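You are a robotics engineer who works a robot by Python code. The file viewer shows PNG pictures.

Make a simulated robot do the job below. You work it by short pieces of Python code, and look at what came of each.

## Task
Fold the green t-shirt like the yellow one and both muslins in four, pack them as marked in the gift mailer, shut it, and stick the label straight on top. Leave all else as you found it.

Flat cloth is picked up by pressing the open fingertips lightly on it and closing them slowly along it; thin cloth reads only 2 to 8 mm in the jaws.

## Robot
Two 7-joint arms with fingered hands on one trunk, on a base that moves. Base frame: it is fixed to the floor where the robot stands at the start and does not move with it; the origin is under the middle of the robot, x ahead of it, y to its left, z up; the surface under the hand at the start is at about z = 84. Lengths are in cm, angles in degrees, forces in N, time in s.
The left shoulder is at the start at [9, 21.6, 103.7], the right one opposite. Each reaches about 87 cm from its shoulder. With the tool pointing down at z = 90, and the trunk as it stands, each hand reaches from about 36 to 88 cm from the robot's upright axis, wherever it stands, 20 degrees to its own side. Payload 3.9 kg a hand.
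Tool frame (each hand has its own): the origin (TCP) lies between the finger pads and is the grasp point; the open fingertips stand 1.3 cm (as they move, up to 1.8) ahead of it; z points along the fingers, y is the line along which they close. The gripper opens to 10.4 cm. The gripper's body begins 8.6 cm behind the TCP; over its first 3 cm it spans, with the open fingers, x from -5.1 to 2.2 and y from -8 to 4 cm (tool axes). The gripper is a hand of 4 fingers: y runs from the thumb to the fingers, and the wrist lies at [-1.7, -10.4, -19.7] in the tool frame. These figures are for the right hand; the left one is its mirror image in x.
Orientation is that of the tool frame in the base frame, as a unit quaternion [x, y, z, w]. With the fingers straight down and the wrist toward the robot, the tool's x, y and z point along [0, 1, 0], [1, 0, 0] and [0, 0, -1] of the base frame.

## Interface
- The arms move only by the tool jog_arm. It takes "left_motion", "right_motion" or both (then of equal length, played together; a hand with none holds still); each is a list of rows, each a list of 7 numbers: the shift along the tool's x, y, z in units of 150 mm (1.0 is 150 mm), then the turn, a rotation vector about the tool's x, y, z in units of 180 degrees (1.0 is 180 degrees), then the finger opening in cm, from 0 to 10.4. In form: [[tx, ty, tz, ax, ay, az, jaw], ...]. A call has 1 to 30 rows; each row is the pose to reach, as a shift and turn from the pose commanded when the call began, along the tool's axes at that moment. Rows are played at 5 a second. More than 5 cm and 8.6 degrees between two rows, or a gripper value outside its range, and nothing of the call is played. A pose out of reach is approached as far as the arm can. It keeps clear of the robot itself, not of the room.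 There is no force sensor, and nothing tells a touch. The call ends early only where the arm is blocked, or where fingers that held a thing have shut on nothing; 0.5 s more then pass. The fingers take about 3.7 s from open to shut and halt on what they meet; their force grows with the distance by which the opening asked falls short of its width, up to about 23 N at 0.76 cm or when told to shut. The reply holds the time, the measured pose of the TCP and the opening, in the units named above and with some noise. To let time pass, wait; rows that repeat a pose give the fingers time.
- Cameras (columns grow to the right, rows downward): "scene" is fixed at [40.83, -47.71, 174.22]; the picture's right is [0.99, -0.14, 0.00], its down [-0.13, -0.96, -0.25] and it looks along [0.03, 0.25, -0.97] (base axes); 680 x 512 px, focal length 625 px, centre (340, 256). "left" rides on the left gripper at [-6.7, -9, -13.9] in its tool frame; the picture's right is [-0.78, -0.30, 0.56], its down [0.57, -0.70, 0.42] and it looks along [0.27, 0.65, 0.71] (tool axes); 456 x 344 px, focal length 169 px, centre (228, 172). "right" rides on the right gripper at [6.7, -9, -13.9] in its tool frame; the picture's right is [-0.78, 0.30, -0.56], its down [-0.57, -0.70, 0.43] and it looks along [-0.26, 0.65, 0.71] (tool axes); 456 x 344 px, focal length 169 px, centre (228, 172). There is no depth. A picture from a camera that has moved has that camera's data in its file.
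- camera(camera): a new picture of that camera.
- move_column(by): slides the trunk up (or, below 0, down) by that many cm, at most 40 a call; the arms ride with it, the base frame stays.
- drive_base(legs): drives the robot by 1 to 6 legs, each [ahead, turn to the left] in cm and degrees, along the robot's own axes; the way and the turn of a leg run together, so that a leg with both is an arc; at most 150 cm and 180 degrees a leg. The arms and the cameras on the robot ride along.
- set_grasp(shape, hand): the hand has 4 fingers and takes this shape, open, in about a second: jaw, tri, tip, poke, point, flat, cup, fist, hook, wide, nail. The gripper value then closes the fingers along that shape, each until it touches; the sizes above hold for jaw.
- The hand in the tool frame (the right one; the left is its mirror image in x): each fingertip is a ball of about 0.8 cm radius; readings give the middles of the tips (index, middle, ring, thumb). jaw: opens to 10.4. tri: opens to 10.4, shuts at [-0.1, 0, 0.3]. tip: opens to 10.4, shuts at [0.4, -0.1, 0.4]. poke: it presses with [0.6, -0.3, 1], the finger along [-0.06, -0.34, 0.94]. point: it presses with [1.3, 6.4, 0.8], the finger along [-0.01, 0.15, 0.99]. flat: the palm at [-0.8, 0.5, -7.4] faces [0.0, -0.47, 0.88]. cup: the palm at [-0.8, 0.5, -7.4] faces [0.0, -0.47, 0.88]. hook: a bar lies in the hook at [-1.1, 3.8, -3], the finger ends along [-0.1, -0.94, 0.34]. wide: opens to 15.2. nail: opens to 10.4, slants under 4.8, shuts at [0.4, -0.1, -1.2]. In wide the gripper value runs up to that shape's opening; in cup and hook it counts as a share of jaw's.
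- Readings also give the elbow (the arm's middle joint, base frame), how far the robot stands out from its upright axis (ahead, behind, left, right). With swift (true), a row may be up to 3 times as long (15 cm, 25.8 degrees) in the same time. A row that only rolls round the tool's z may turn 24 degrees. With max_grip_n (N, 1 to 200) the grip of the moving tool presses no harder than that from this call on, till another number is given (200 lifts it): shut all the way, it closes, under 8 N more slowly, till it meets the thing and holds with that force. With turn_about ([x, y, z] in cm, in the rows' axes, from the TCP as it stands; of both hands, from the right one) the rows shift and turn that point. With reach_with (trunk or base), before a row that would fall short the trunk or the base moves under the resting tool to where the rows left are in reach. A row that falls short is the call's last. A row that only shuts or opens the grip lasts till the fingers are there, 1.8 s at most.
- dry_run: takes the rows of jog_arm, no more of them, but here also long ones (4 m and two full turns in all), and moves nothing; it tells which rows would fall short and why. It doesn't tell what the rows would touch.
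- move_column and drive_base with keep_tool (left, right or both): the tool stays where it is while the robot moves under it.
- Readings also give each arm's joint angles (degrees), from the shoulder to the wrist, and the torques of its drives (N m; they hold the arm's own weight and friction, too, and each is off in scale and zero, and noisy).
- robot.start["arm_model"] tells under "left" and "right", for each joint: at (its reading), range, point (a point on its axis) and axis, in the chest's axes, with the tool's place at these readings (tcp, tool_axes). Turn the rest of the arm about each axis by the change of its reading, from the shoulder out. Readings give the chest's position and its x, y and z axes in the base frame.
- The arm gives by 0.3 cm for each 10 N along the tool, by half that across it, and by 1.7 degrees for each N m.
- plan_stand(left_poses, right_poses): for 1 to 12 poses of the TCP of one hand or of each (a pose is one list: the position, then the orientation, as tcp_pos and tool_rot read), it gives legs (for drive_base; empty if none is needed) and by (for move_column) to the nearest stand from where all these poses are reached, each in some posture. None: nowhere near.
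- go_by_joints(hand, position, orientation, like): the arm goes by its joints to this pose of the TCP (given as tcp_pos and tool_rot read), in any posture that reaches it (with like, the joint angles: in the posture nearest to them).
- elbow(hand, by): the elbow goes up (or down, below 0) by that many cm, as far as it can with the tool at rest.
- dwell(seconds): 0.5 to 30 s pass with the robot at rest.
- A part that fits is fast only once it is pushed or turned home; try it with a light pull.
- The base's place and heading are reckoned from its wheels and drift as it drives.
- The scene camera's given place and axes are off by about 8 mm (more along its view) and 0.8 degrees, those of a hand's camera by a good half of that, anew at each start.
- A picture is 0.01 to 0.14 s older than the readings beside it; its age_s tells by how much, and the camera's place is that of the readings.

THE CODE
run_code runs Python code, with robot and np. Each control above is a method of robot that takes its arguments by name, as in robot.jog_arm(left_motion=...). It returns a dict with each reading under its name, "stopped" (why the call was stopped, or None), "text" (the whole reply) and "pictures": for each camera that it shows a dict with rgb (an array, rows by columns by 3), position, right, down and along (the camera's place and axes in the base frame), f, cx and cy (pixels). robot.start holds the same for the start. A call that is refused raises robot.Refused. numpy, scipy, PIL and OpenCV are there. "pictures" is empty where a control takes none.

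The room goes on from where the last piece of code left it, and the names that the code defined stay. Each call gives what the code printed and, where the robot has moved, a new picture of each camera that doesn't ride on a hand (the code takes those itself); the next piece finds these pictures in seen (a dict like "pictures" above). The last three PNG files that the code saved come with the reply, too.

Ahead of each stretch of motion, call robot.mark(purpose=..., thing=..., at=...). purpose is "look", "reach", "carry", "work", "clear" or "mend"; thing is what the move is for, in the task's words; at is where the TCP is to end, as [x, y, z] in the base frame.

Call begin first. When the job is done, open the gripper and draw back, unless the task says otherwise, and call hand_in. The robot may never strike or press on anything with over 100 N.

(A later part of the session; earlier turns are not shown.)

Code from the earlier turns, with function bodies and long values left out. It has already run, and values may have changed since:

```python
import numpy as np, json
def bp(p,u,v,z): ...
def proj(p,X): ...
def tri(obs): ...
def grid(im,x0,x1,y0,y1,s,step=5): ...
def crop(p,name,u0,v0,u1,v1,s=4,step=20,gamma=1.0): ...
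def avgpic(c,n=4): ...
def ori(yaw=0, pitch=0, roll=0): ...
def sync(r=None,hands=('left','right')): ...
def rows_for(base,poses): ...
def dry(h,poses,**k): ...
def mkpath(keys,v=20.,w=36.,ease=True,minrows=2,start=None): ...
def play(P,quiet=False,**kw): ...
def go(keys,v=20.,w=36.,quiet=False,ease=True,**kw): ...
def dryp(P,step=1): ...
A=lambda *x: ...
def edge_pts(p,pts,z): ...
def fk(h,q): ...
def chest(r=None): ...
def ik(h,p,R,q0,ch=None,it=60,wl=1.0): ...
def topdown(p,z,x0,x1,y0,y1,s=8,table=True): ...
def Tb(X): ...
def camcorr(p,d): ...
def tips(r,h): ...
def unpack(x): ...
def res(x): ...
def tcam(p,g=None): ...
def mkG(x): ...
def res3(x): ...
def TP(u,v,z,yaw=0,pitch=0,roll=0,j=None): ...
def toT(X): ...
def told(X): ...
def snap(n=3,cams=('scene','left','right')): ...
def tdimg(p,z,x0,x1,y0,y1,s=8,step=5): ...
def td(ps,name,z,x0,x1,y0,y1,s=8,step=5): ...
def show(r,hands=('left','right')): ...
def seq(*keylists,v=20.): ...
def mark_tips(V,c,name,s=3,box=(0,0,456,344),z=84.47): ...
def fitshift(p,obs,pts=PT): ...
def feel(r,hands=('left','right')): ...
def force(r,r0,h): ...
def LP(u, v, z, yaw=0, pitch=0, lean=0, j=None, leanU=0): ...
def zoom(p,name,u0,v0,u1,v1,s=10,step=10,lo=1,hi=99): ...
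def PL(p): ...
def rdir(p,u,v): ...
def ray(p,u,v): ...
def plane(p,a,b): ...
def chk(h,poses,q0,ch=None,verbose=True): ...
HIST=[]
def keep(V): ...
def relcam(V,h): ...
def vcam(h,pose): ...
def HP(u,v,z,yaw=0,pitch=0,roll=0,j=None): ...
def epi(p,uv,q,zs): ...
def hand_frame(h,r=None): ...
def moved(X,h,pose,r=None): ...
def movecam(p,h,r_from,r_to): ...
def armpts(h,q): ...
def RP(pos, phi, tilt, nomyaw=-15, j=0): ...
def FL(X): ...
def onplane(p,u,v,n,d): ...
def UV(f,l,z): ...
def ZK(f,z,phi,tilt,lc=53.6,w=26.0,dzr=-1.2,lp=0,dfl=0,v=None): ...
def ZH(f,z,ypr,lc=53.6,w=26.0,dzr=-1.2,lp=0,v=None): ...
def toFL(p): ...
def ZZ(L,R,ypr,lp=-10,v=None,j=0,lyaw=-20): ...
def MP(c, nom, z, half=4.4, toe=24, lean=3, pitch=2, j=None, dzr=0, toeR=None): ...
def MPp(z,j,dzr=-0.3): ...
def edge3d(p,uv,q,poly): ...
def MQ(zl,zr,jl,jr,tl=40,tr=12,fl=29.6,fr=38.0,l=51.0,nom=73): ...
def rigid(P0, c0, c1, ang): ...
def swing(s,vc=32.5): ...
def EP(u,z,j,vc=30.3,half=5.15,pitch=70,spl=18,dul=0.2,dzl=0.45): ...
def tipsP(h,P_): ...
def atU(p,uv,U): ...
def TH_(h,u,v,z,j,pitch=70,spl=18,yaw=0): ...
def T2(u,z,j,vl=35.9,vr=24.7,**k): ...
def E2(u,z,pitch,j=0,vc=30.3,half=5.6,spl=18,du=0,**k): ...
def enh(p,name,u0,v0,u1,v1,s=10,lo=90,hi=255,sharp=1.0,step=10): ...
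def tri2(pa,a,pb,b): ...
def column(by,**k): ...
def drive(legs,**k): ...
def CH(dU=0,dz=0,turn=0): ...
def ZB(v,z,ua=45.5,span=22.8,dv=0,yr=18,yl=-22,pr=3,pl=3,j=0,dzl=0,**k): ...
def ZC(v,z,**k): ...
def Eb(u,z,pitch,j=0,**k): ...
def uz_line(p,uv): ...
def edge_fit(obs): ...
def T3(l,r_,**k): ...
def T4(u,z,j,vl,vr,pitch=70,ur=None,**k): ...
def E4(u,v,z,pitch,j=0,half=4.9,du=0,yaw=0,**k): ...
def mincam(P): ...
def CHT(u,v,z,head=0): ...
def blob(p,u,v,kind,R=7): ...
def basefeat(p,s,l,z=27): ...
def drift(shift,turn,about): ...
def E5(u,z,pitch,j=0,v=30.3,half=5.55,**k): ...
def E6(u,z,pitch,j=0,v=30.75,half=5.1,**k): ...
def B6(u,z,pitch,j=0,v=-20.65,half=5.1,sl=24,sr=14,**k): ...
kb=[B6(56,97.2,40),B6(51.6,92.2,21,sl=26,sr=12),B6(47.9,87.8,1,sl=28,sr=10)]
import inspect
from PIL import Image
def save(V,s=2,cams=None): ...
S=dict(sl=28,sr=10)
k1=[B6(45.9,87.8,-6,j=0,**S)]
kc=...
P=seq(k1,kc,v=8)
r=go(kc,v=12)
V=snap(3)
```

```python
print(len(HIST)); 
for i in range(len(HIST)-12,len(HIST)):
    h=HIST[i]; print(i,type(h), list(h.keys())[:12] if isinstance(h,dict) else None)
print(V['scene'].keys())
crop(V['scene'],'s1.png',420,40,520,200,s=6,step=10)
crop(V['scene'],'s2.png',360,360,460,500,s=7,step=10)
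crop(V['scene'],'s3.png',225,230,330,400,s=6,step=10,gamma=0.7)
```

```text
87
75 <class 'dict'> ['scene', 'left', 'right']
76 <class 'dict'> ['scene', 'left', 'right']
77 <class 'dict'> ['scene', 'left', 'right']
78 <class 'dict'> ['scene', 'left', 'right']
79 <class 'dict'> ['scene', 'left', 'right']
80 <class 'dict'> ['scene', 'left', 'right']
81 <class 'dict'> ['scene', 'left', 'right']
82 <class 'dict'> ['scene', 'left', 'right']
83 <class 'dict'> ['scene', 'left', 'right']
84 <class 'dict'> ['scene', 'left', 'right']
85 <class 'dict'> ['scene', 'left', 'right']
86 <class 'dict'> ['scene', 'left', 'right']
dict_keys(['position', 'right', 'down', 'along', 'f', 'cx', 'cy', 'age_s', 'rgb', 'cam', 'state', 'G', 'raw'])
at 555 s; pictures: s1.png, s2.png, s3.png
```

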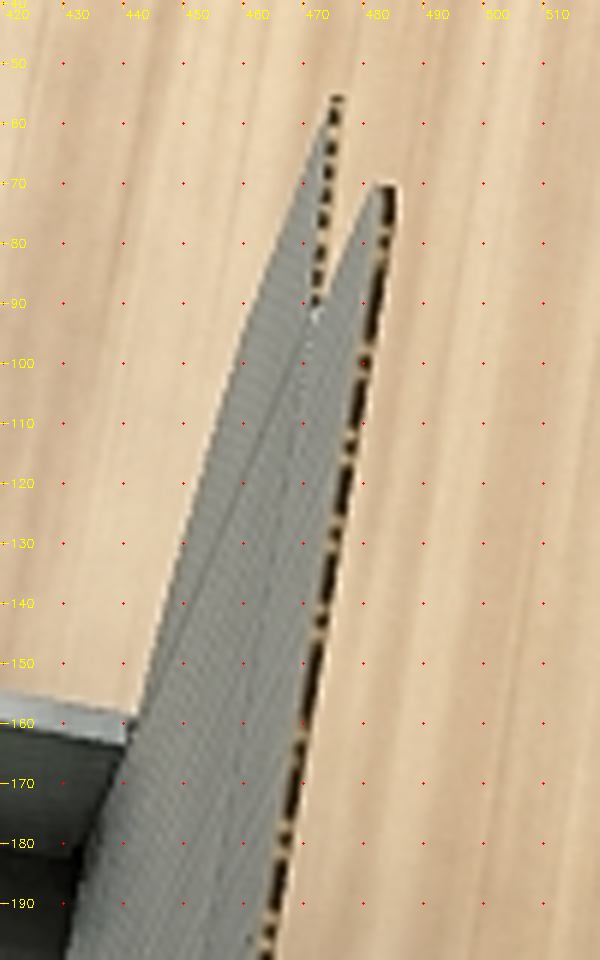

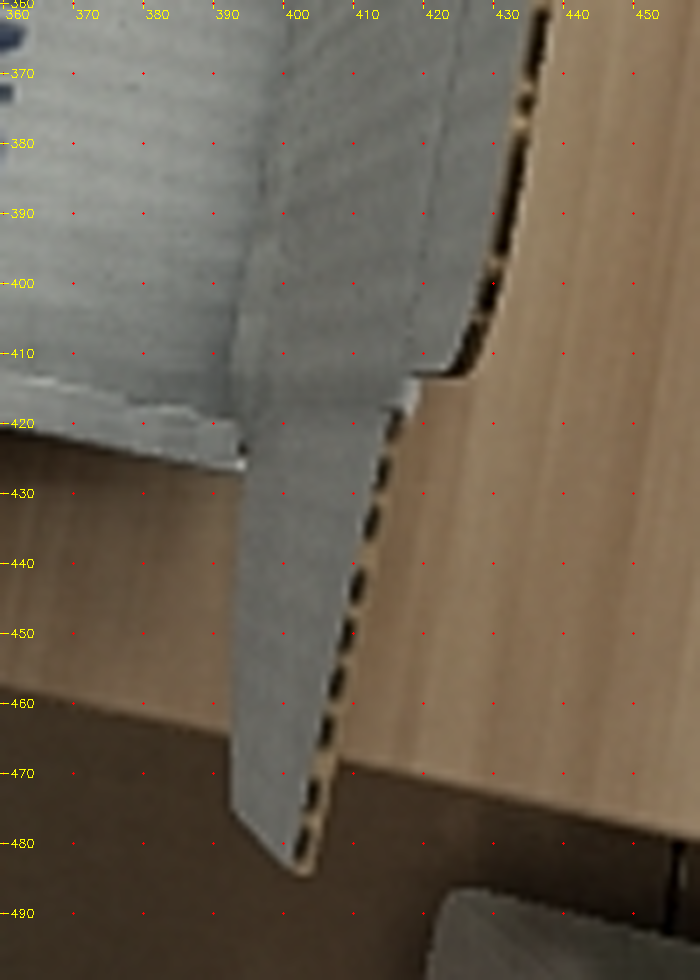

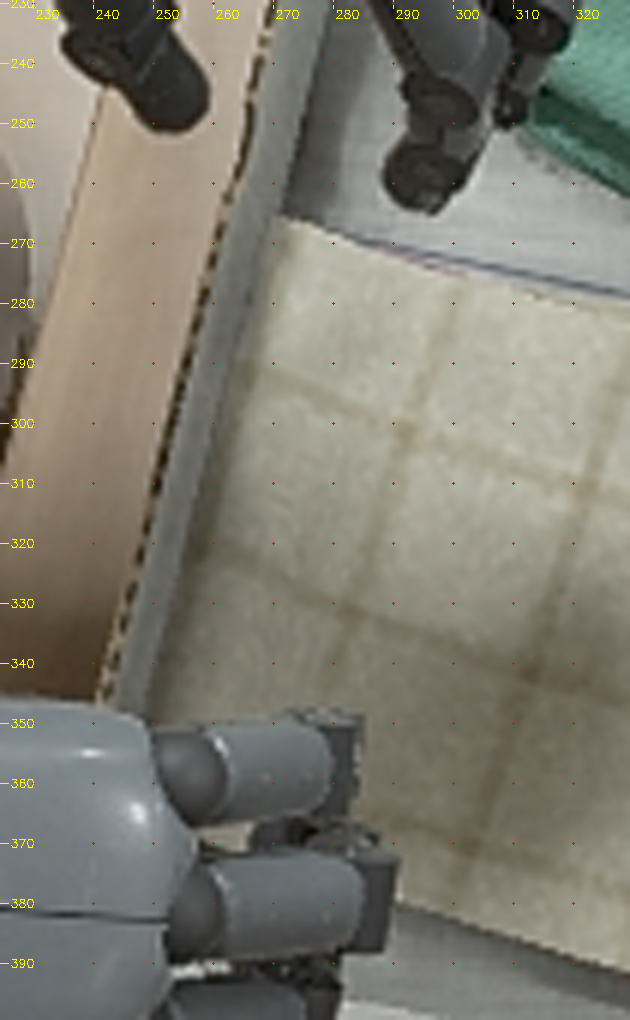

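```python
for i in range(78,87):
    h=HIST[i]; print(i,h['scene']['state'].get('time',None) if isinstance(h['scene']['state'],dict) else None, np.round(h['left']['position'],1), np.round(h['right']['position'],1))
crop(HIST[84]['left'],'a.png',0,0,456,344,s=3,step=20,gamma=0.8)
crop(HIST[86]['left'],'b.png',0,0,456,344,s=3,step=20,gamma=0.8)
crop(HIST[86]['right'],'c.png',0,0,456,344,s=3,step=20,gamma=0.8)
```

```text
78 None [ 13.   35.5 102.2] [ 12.1  30.1 101.5]
79 None [18.9 33.  86.1] [18.  27.8 85.4]
80 None [15.  34.4 82.4] [14.4 29.5 81.5]
81 None [17.7 34.4 81.3] [17.1 29.4 80.2]
82 None [ 24.3  31.6 110.1] [ 23.8  26.8 109. ]
83 None [ 29.   -8.2 110.2] [ 28.4 -13.2 109. ]
84 None [ 40.7 -16.8 105.2] [ 40.1 -21.6 104.2]
85 None [ 38.4 -15.8 103.3] [ 37.7 -20.7 102.1]
86 None [ 31.7 -14.9 114.2] [ 31.  -23.6 113.2]
at 555 s; pictures: a.png, b.png, c.png
```

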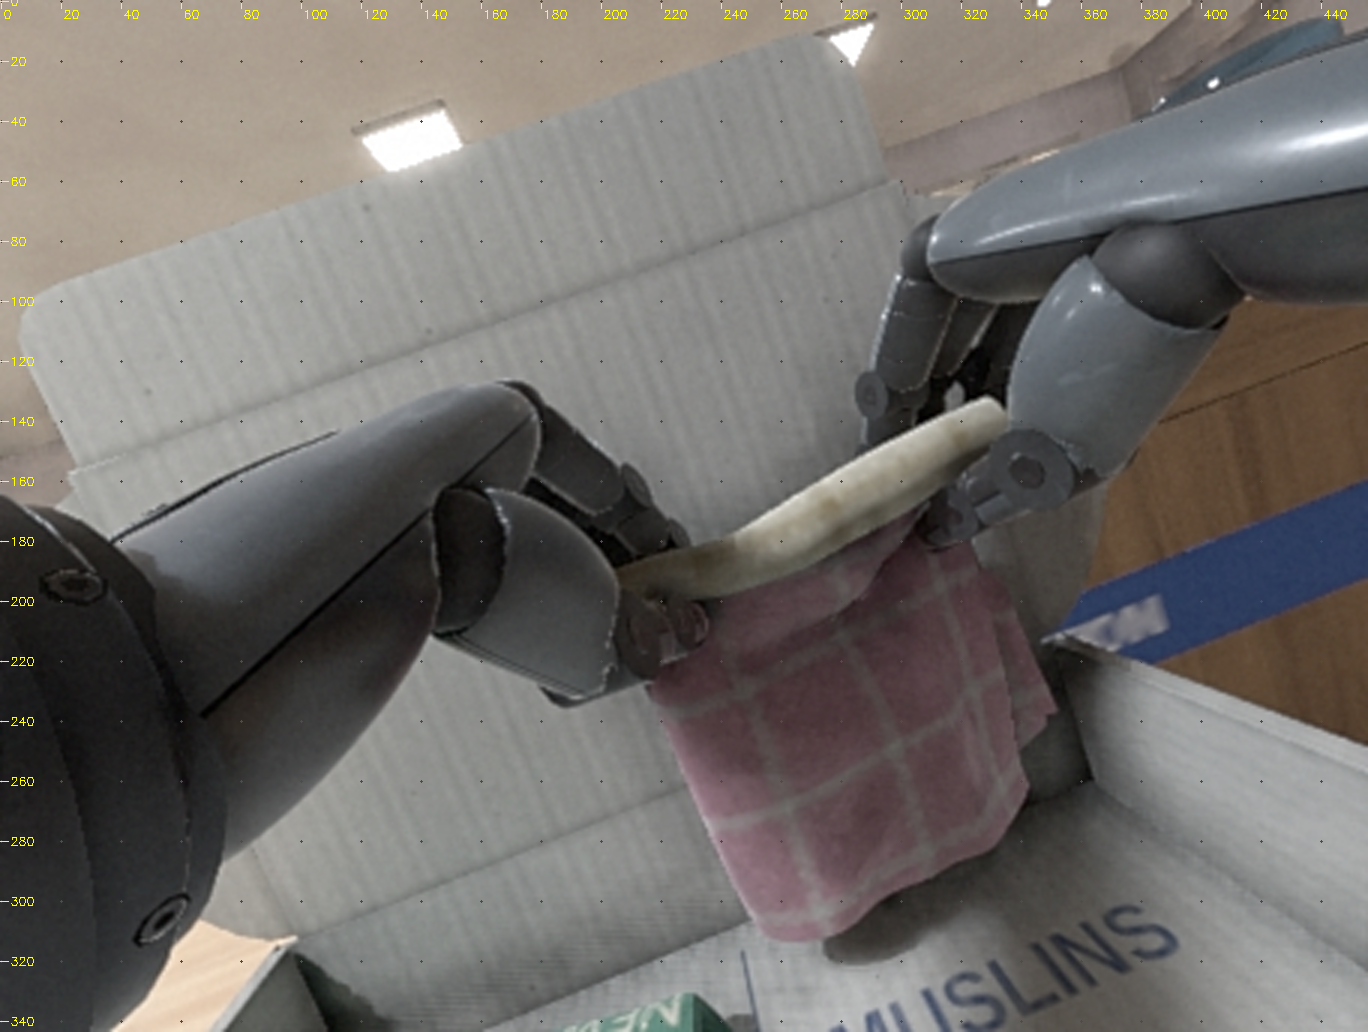

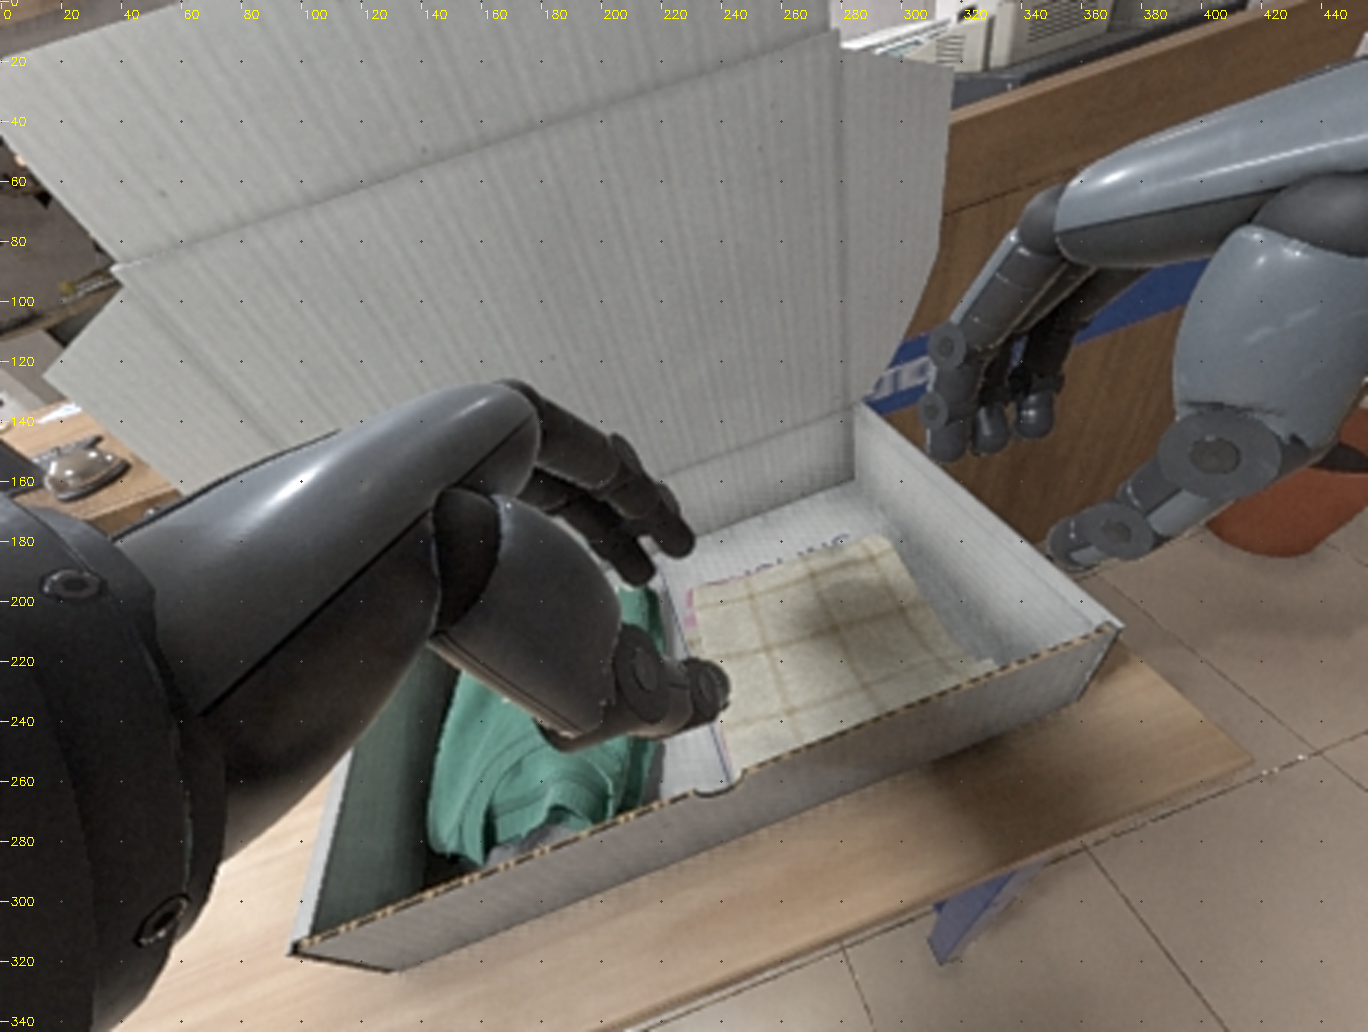

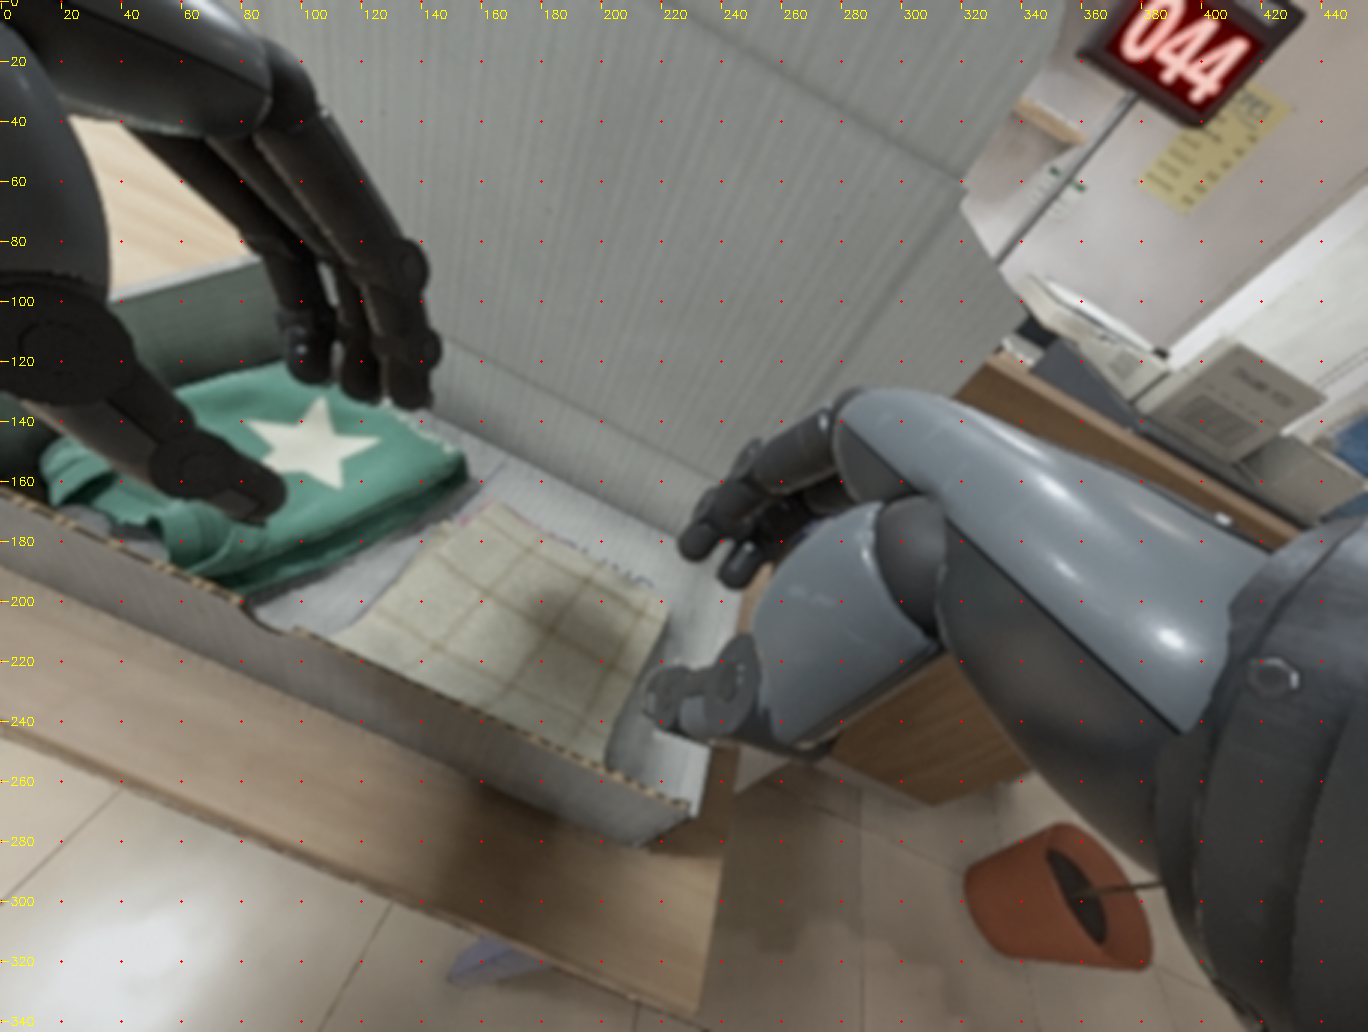

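```python
H=HIST[86]; H4=HIST[84]
def t3(*a):
    x=tri(list(a)); return x
print('L flap outer top',t3((H['scene'],475.5,55.5),(H['left'],14.5,124.5)))
print('L flap inner top',t3((H['scene'],472,91),(H['left'],41,95)))
print('R flap outer top',t3((H['scene'],403,484),(H['left'],317,22),(H['right'],341,104)))
print('R flap inner top',t3((H['scene'],416,418.5),(H['left'],280,16),(H['right'],320,68)))
print('R crease end',t3((H['scene'],418.5,414),(H['left'],279,10),(H['right'],322,63),(H4['left'],299,60)))
print('front L corner top',t3((H['scene'],294.5,132.5),(H['left'],96,316)))
print('front R corner top',t3((H['left'],373.5,208.5),(H['right'],231.5,271)))
print('back R corner top',t3((H['scene'],394,426.5),(H['left'],288,134),(H4['left'],350,211)))
import cv2
def rectU(p,U,V0,V1,z0,z1,s=25,name='r.png',gamma=0.8):
    W=int((V1-V0)*s); Hh=int((z1-z0)*s)
    vv,zz=np.meshgrid(V1-(np.arange(W)+.5)/s, z1-(np.arange(Hh)+.5)/s)
    X=np.stack([np.full_like(vv,U),vv,zz],-1)-np.array(p['position'])
    d=X@np.array(p['along']); u=p['cx']+p['f']*(X@np.array(p['right']))/d; v=p['cy']+p['f']*(X@np.array(p['down']))/d
    im=cv2.remap(np.clip(p['rgb'],0,255).astype(np.float32),(u-.5).astype(np.float32),(v-.5).astype(np.float32),cv2.INTER_CUBIC)
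    im=(255*(np.clip(im,0,255)/255)**gamma).astype(np.uint8)
    from PIL import ImageDraw
    I=Image.fromarray(im); D=ImageDraw.Draw(I)
    for x in range(int(np.ceil(V0/5))*5,int(V1)+1,5):
        D.line([((V1-x)*s,0),((V1-x)*s,Hh)],fill=(0,0,255)); D.text(((V1-x)*s+2,2),str(x),fill=(255,255,0))
    for z in range(int(np.ceil(z0/5))*5,int(z1)+1,5):
        D.line([(0,(z1-z)*s),(W,(z1-z)*s)],fill=(255,0,0)); D.text((2,(z1-z)*s+2),str(z),fill=(255,255,0))
    I.save(name)
rectU(H4['left'],62.4,-40,14,82,123,name='a.png')
rectU(H['left'],62.4,-40,14,82,123,name='b.png')
rectU(HIST[83]['left'],62.4,-40,14,82,123,name='c.png')
```

```text
L flap outer top (array([ 62.6 ,  10.78, 110.17]), [array([0.1, 0.3]), array([-0.4,  0. ])])
L flap inner top (array([ 62.57,   4.69, 112.43]), [array([0.3, 1.1]), array([-1.2, -0. ])])
R flap outer top (array([ 62.16, -37.26, 109.73]), [array([-0.1, -0.6]), array([-1.3,  2.2]), array([ 2.3, -0.6])])
R flap inner top (array([ 62.1 , -30.99, 112.06]), [array([-0.4, -0.2]), array([-1.2,  1.1]), array([ 1.4, -0. ])])
R crease end (array([ 61.98, -30.73, 112.83]), [array([-2.7,  1.3]), array([-1.7,  0.6]), array([ 2.1, -1.5]), array([-0.6,  2.6])])
front L corner top (array([40.85,  5.89, 91.34]), [array([-0.2, -0.5]), array([ 0.7, -0.6])])
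front R corner top (array([ 39.38, -31.23,  92.39]), [array([2.9, 3.7]), array([ 1.5, -4.4])])
back R corner top (array([ 62.04, -32.  ,  91.86]), [array([0. , 0.1]), array([-1.6, -0.7]), array([3.3, 0.9])])
at 555 s; pictures: a.png, b.png, c.png
```

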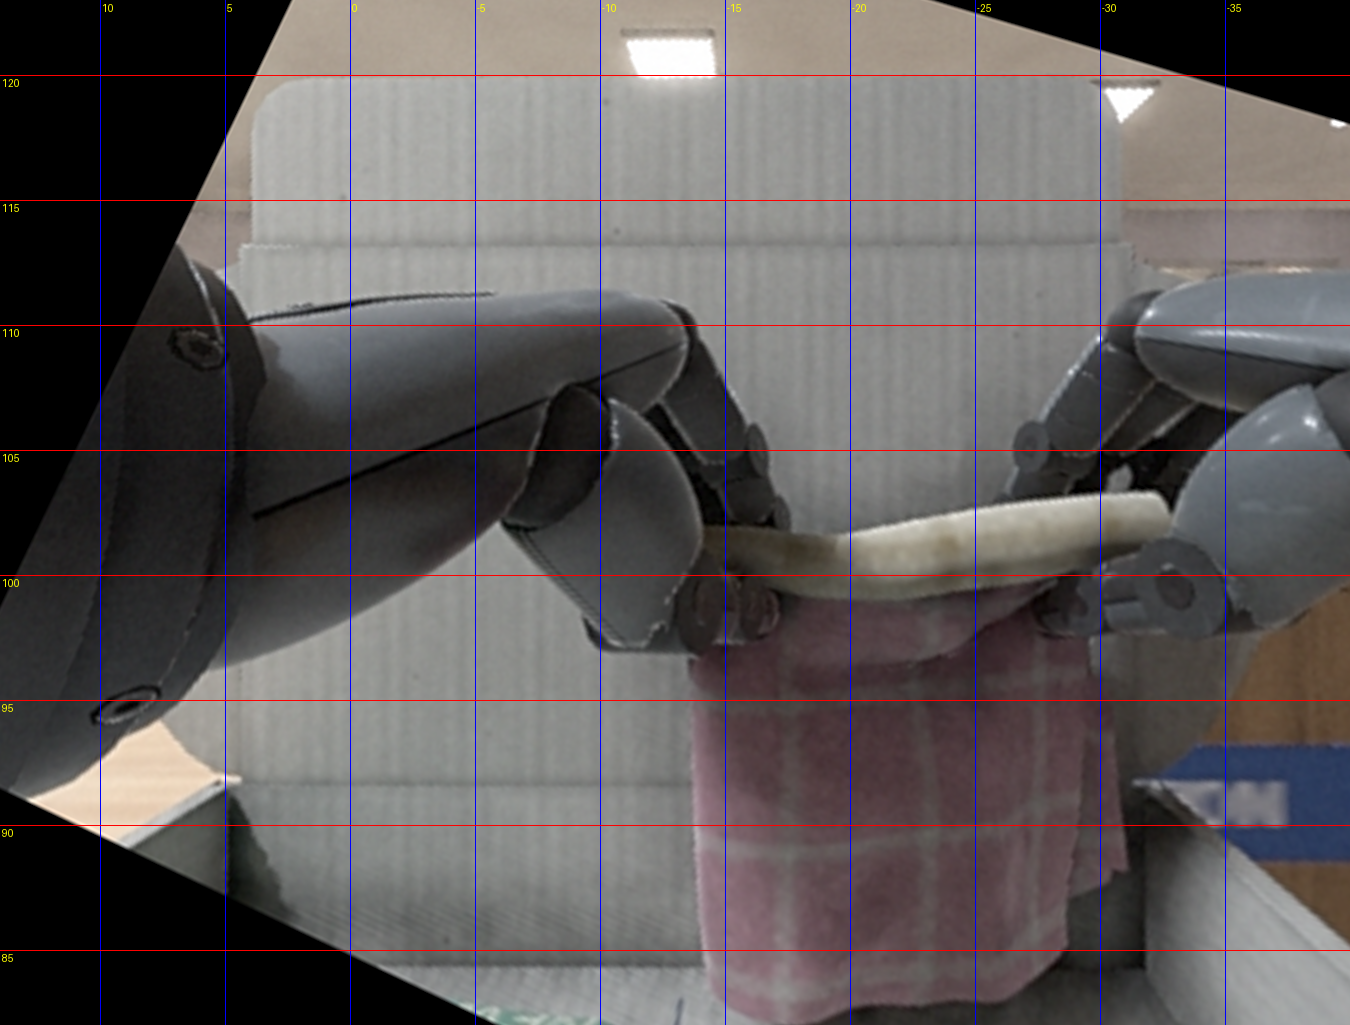

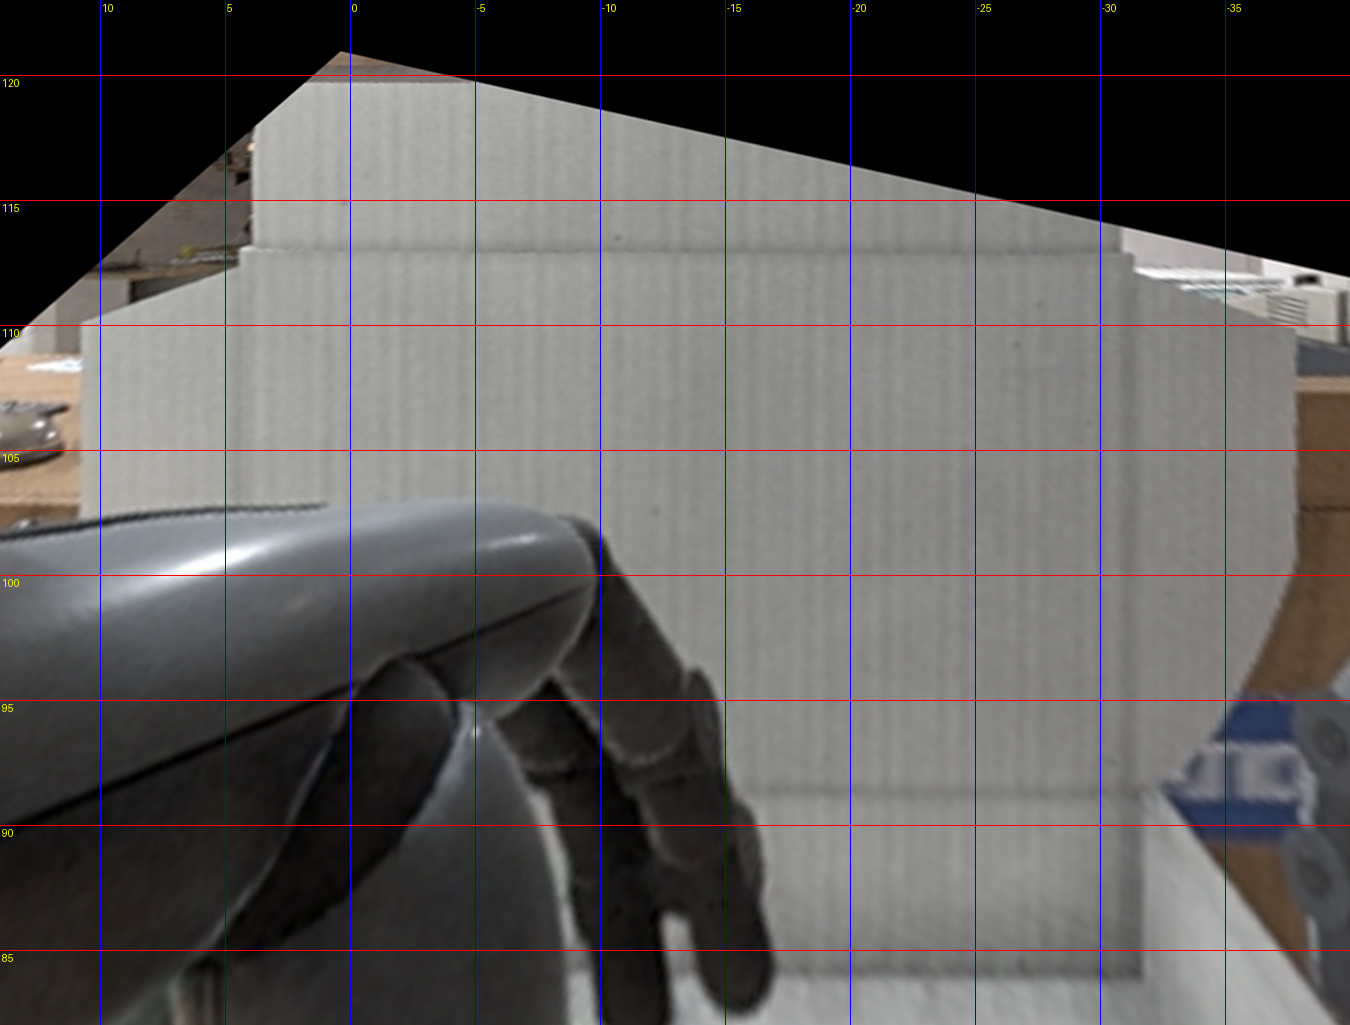

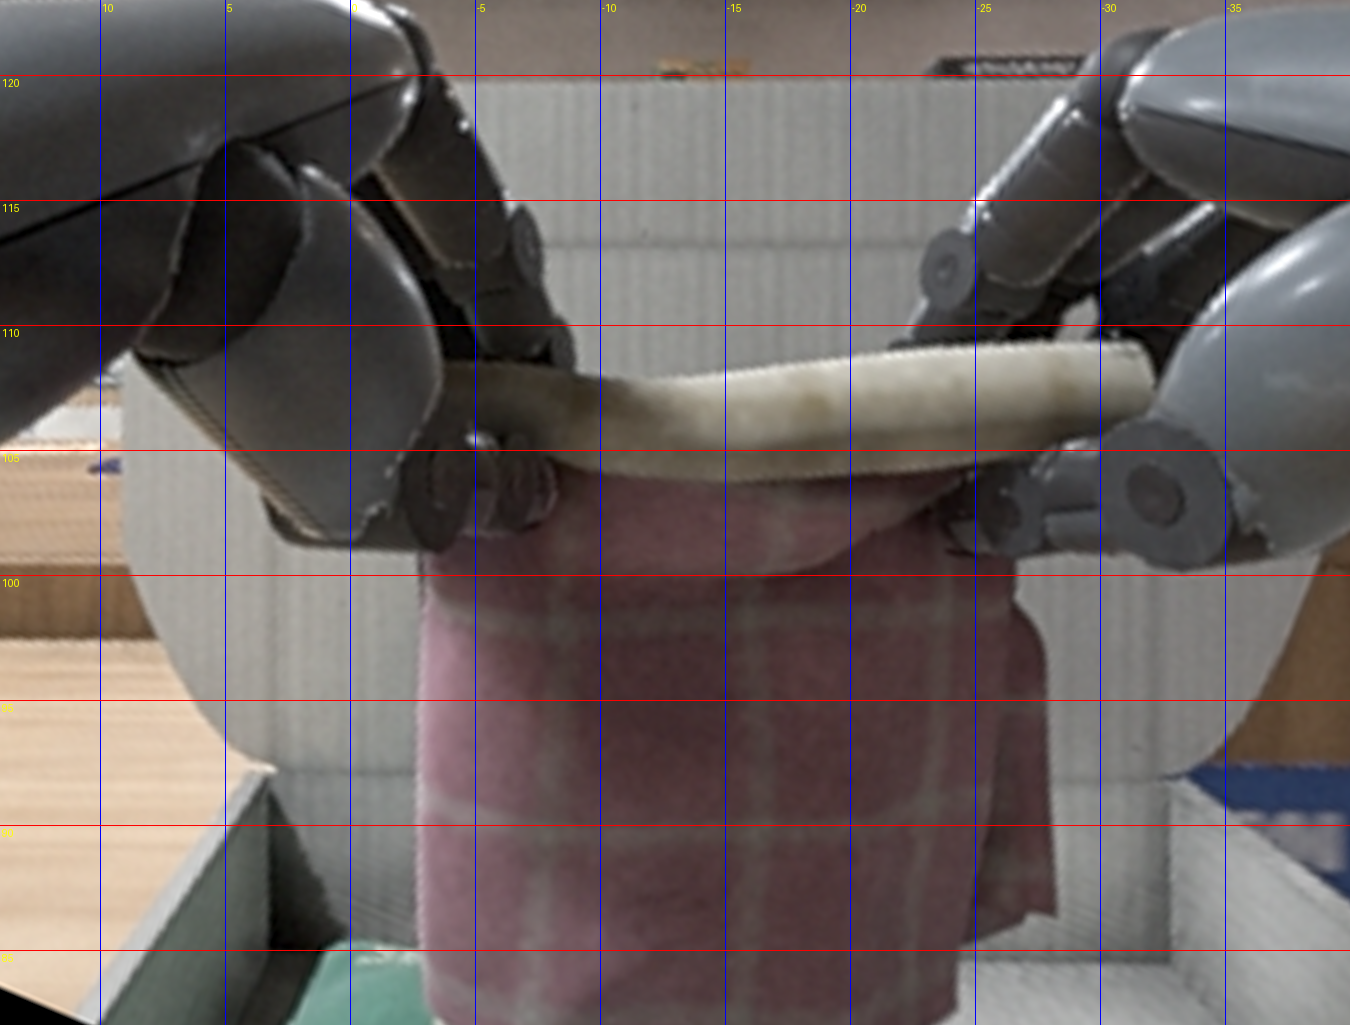

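```python
V=snap(8)
td([V['scene']],'a.png',85.0,39,60,-33,-10,s=48,step=5)
crop(V['left'],'b.png',205,165,345,270,s=9,step=10,gamma=0.9)
crop(V['right'],'c.png',100,155,240,270,s=9,step=10,gamma=0.8)
```

```text
at 555 s; pictures: a.png, b.png, c.png
```

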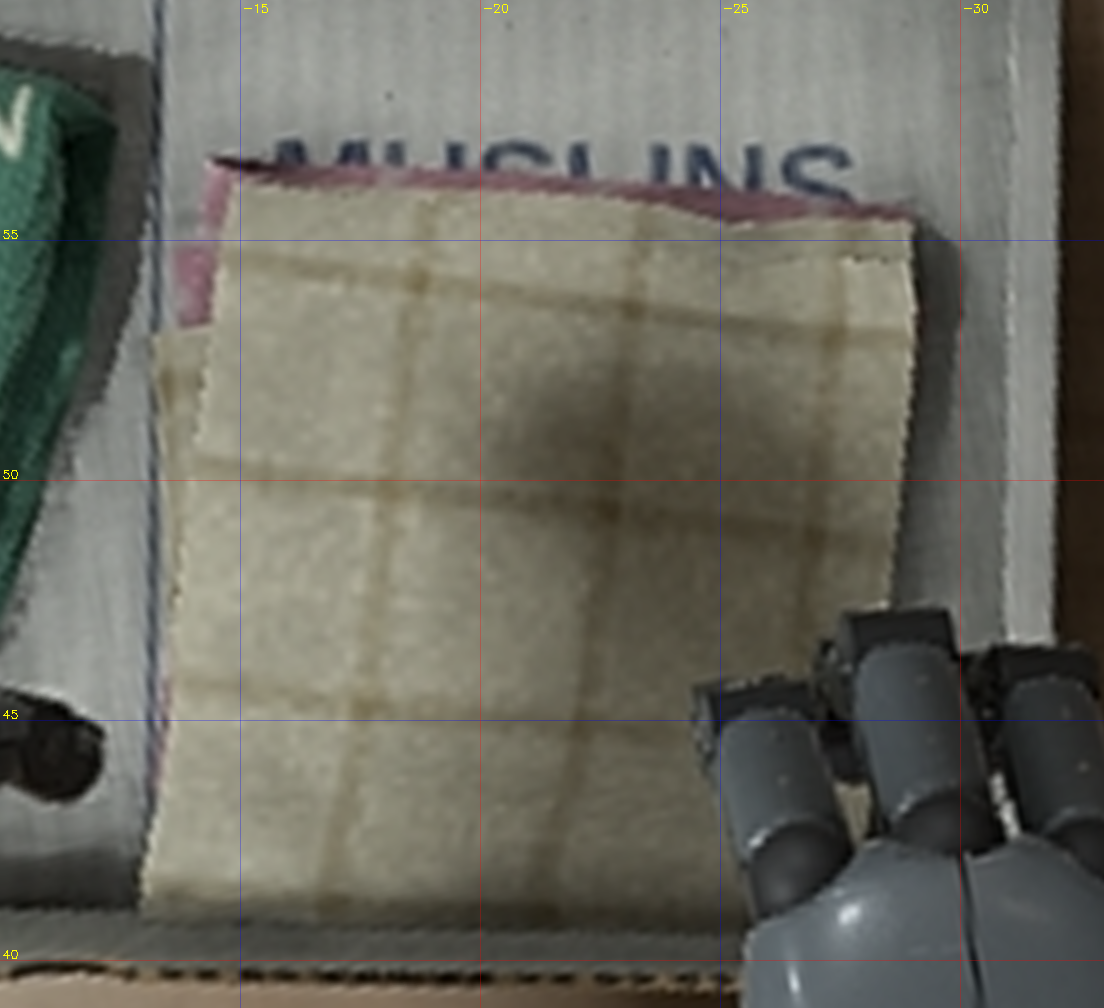

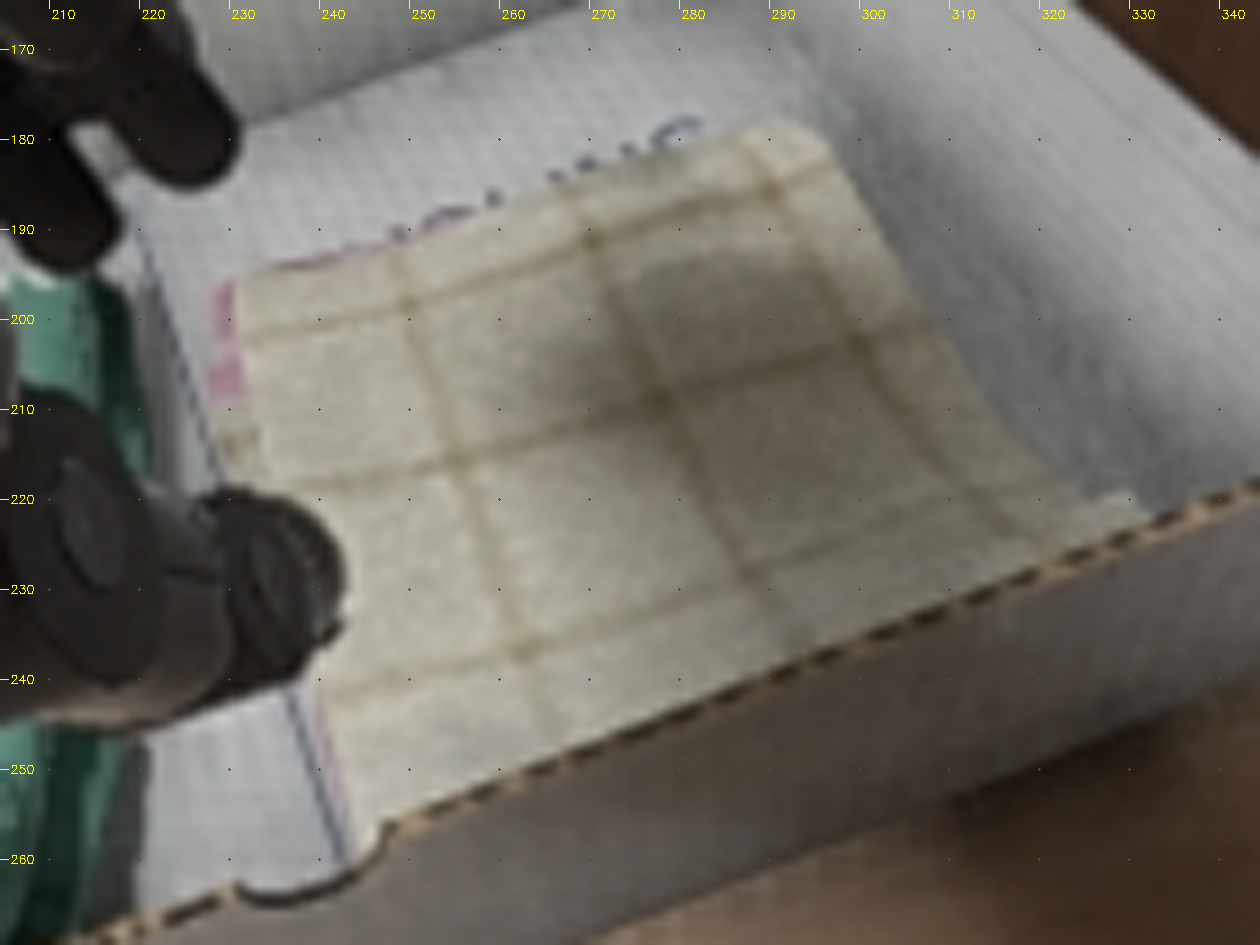

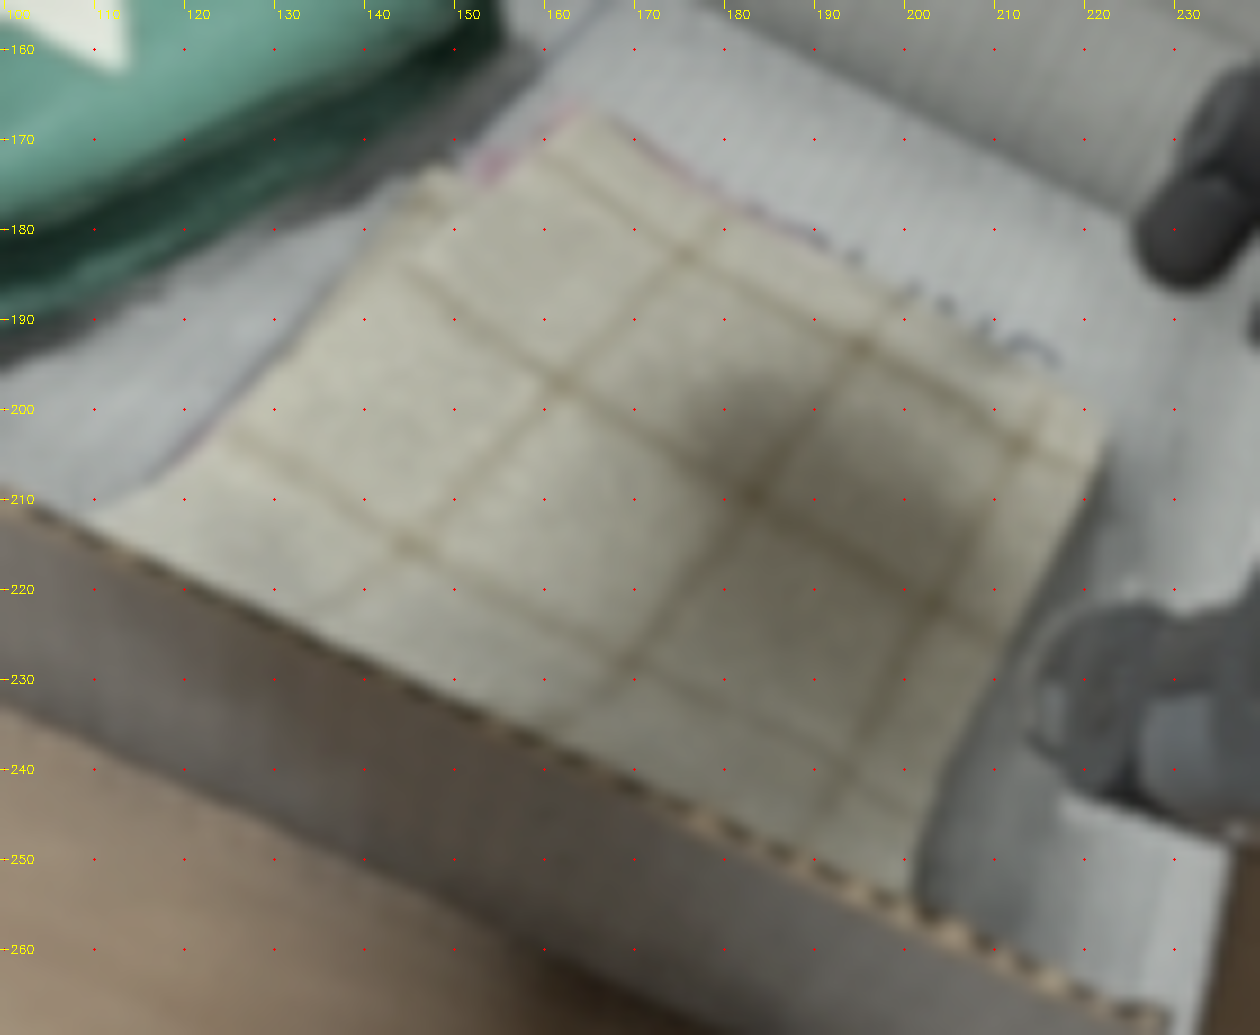

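```python
for i in range(68,84):
    h=HIST[i]; st=h['scene']['state']
    print(i,[k for k in st.keys()][:3] if i==68 else '',st.get('time_s',st.get('t',None)), np.round(h['left']['position'],1), np.round(h['right']['position'],1))
ims=[]
for i in range(72,84):
    ims.append(np.clip(HIST[i]['left']['rgb'],0,255).astype(np.uint8))
M=np.vstack([np.hstack(ims[k*4:k*4+4]) for k in range(3)])
Image.fromarray(M).save('a.png')
```

```text
68 ['stopped', 'text', 'time_s'] 455.2 [ 30.9  73.6 103.9] [16.5 67.1 99.4]
69  458.2 [12.1 72.3 82.1] [11.6 67.1 81. ]
70  461.8 [19.  72.4 81.6] [17.7 67.3 79.9]
71  464.9 [18.6 72.4 82.1] [17.5 67.3 81.1]
72  468.4 [14.7 72.4 86.7] [14.2 67.2 85.8]
73  472.0 [ 30.5  72.7 102.7] [ 29.5  67.  102.2]
74  473.8 [ 42.   72.9 104.2] [ 40.4  66.9 104. ]
75  478.2 [ 27.3  72.4 103.3] [ 26.2  67.3 102.8]
76  483.3 [18.6 72.7 81.2] [17.7 67.2 80.3]
77  489.2 [ 26.2  72.6 102.2] [ 25.2  67.2 101.5]
78  500.1 [ 13.   35.5 102.2] [ 12.1  30.1 101.5]
79  507.9 [18.9 33.  86.1] [18.  27.8 85.4]
80  512.3 [15.  34.4 82.4] [14.4 29.5 81.5]
81  517.3 [17.7 34.4 81.3] [17.1 29.4 80.2]
82  524.9 [ 24.3  31.6 110.1] [ 23.8  26.8 109. ]
83  539.1 [ 29.   -8.2 110.2] [ 28.4 -13.2 109. ]
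at 555 s; pictures: a.png
```

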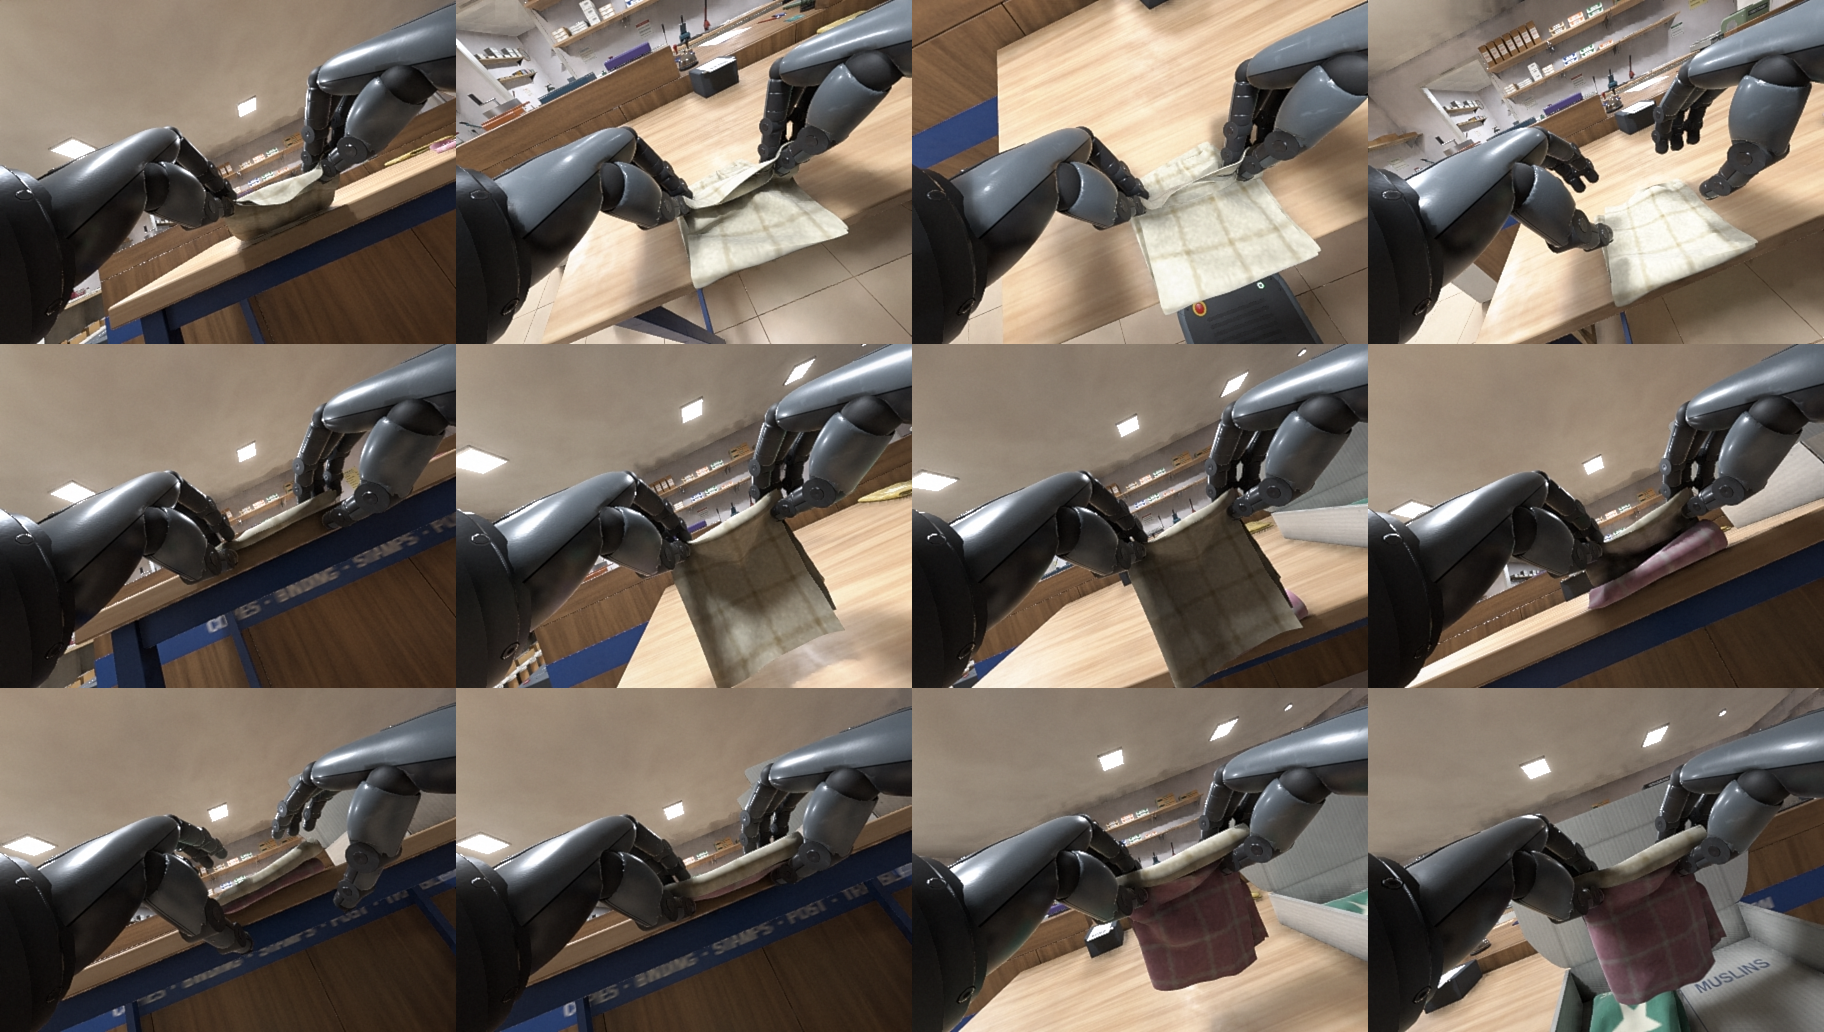

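```python
td([HIST[80]['scene']],'a.png',85.0,30,54,18,44,s=40,step=5)
td([HIST[75]['left']],'b.png',85.0,30,56,54,82,s=36,step=5)
crop(HIST[77]['left'],'c.png',200,130,400,344,s=5,step=20,gamma=0.6)
```

```text
at 555 s; pictures: a.png, b.png, c.png
```

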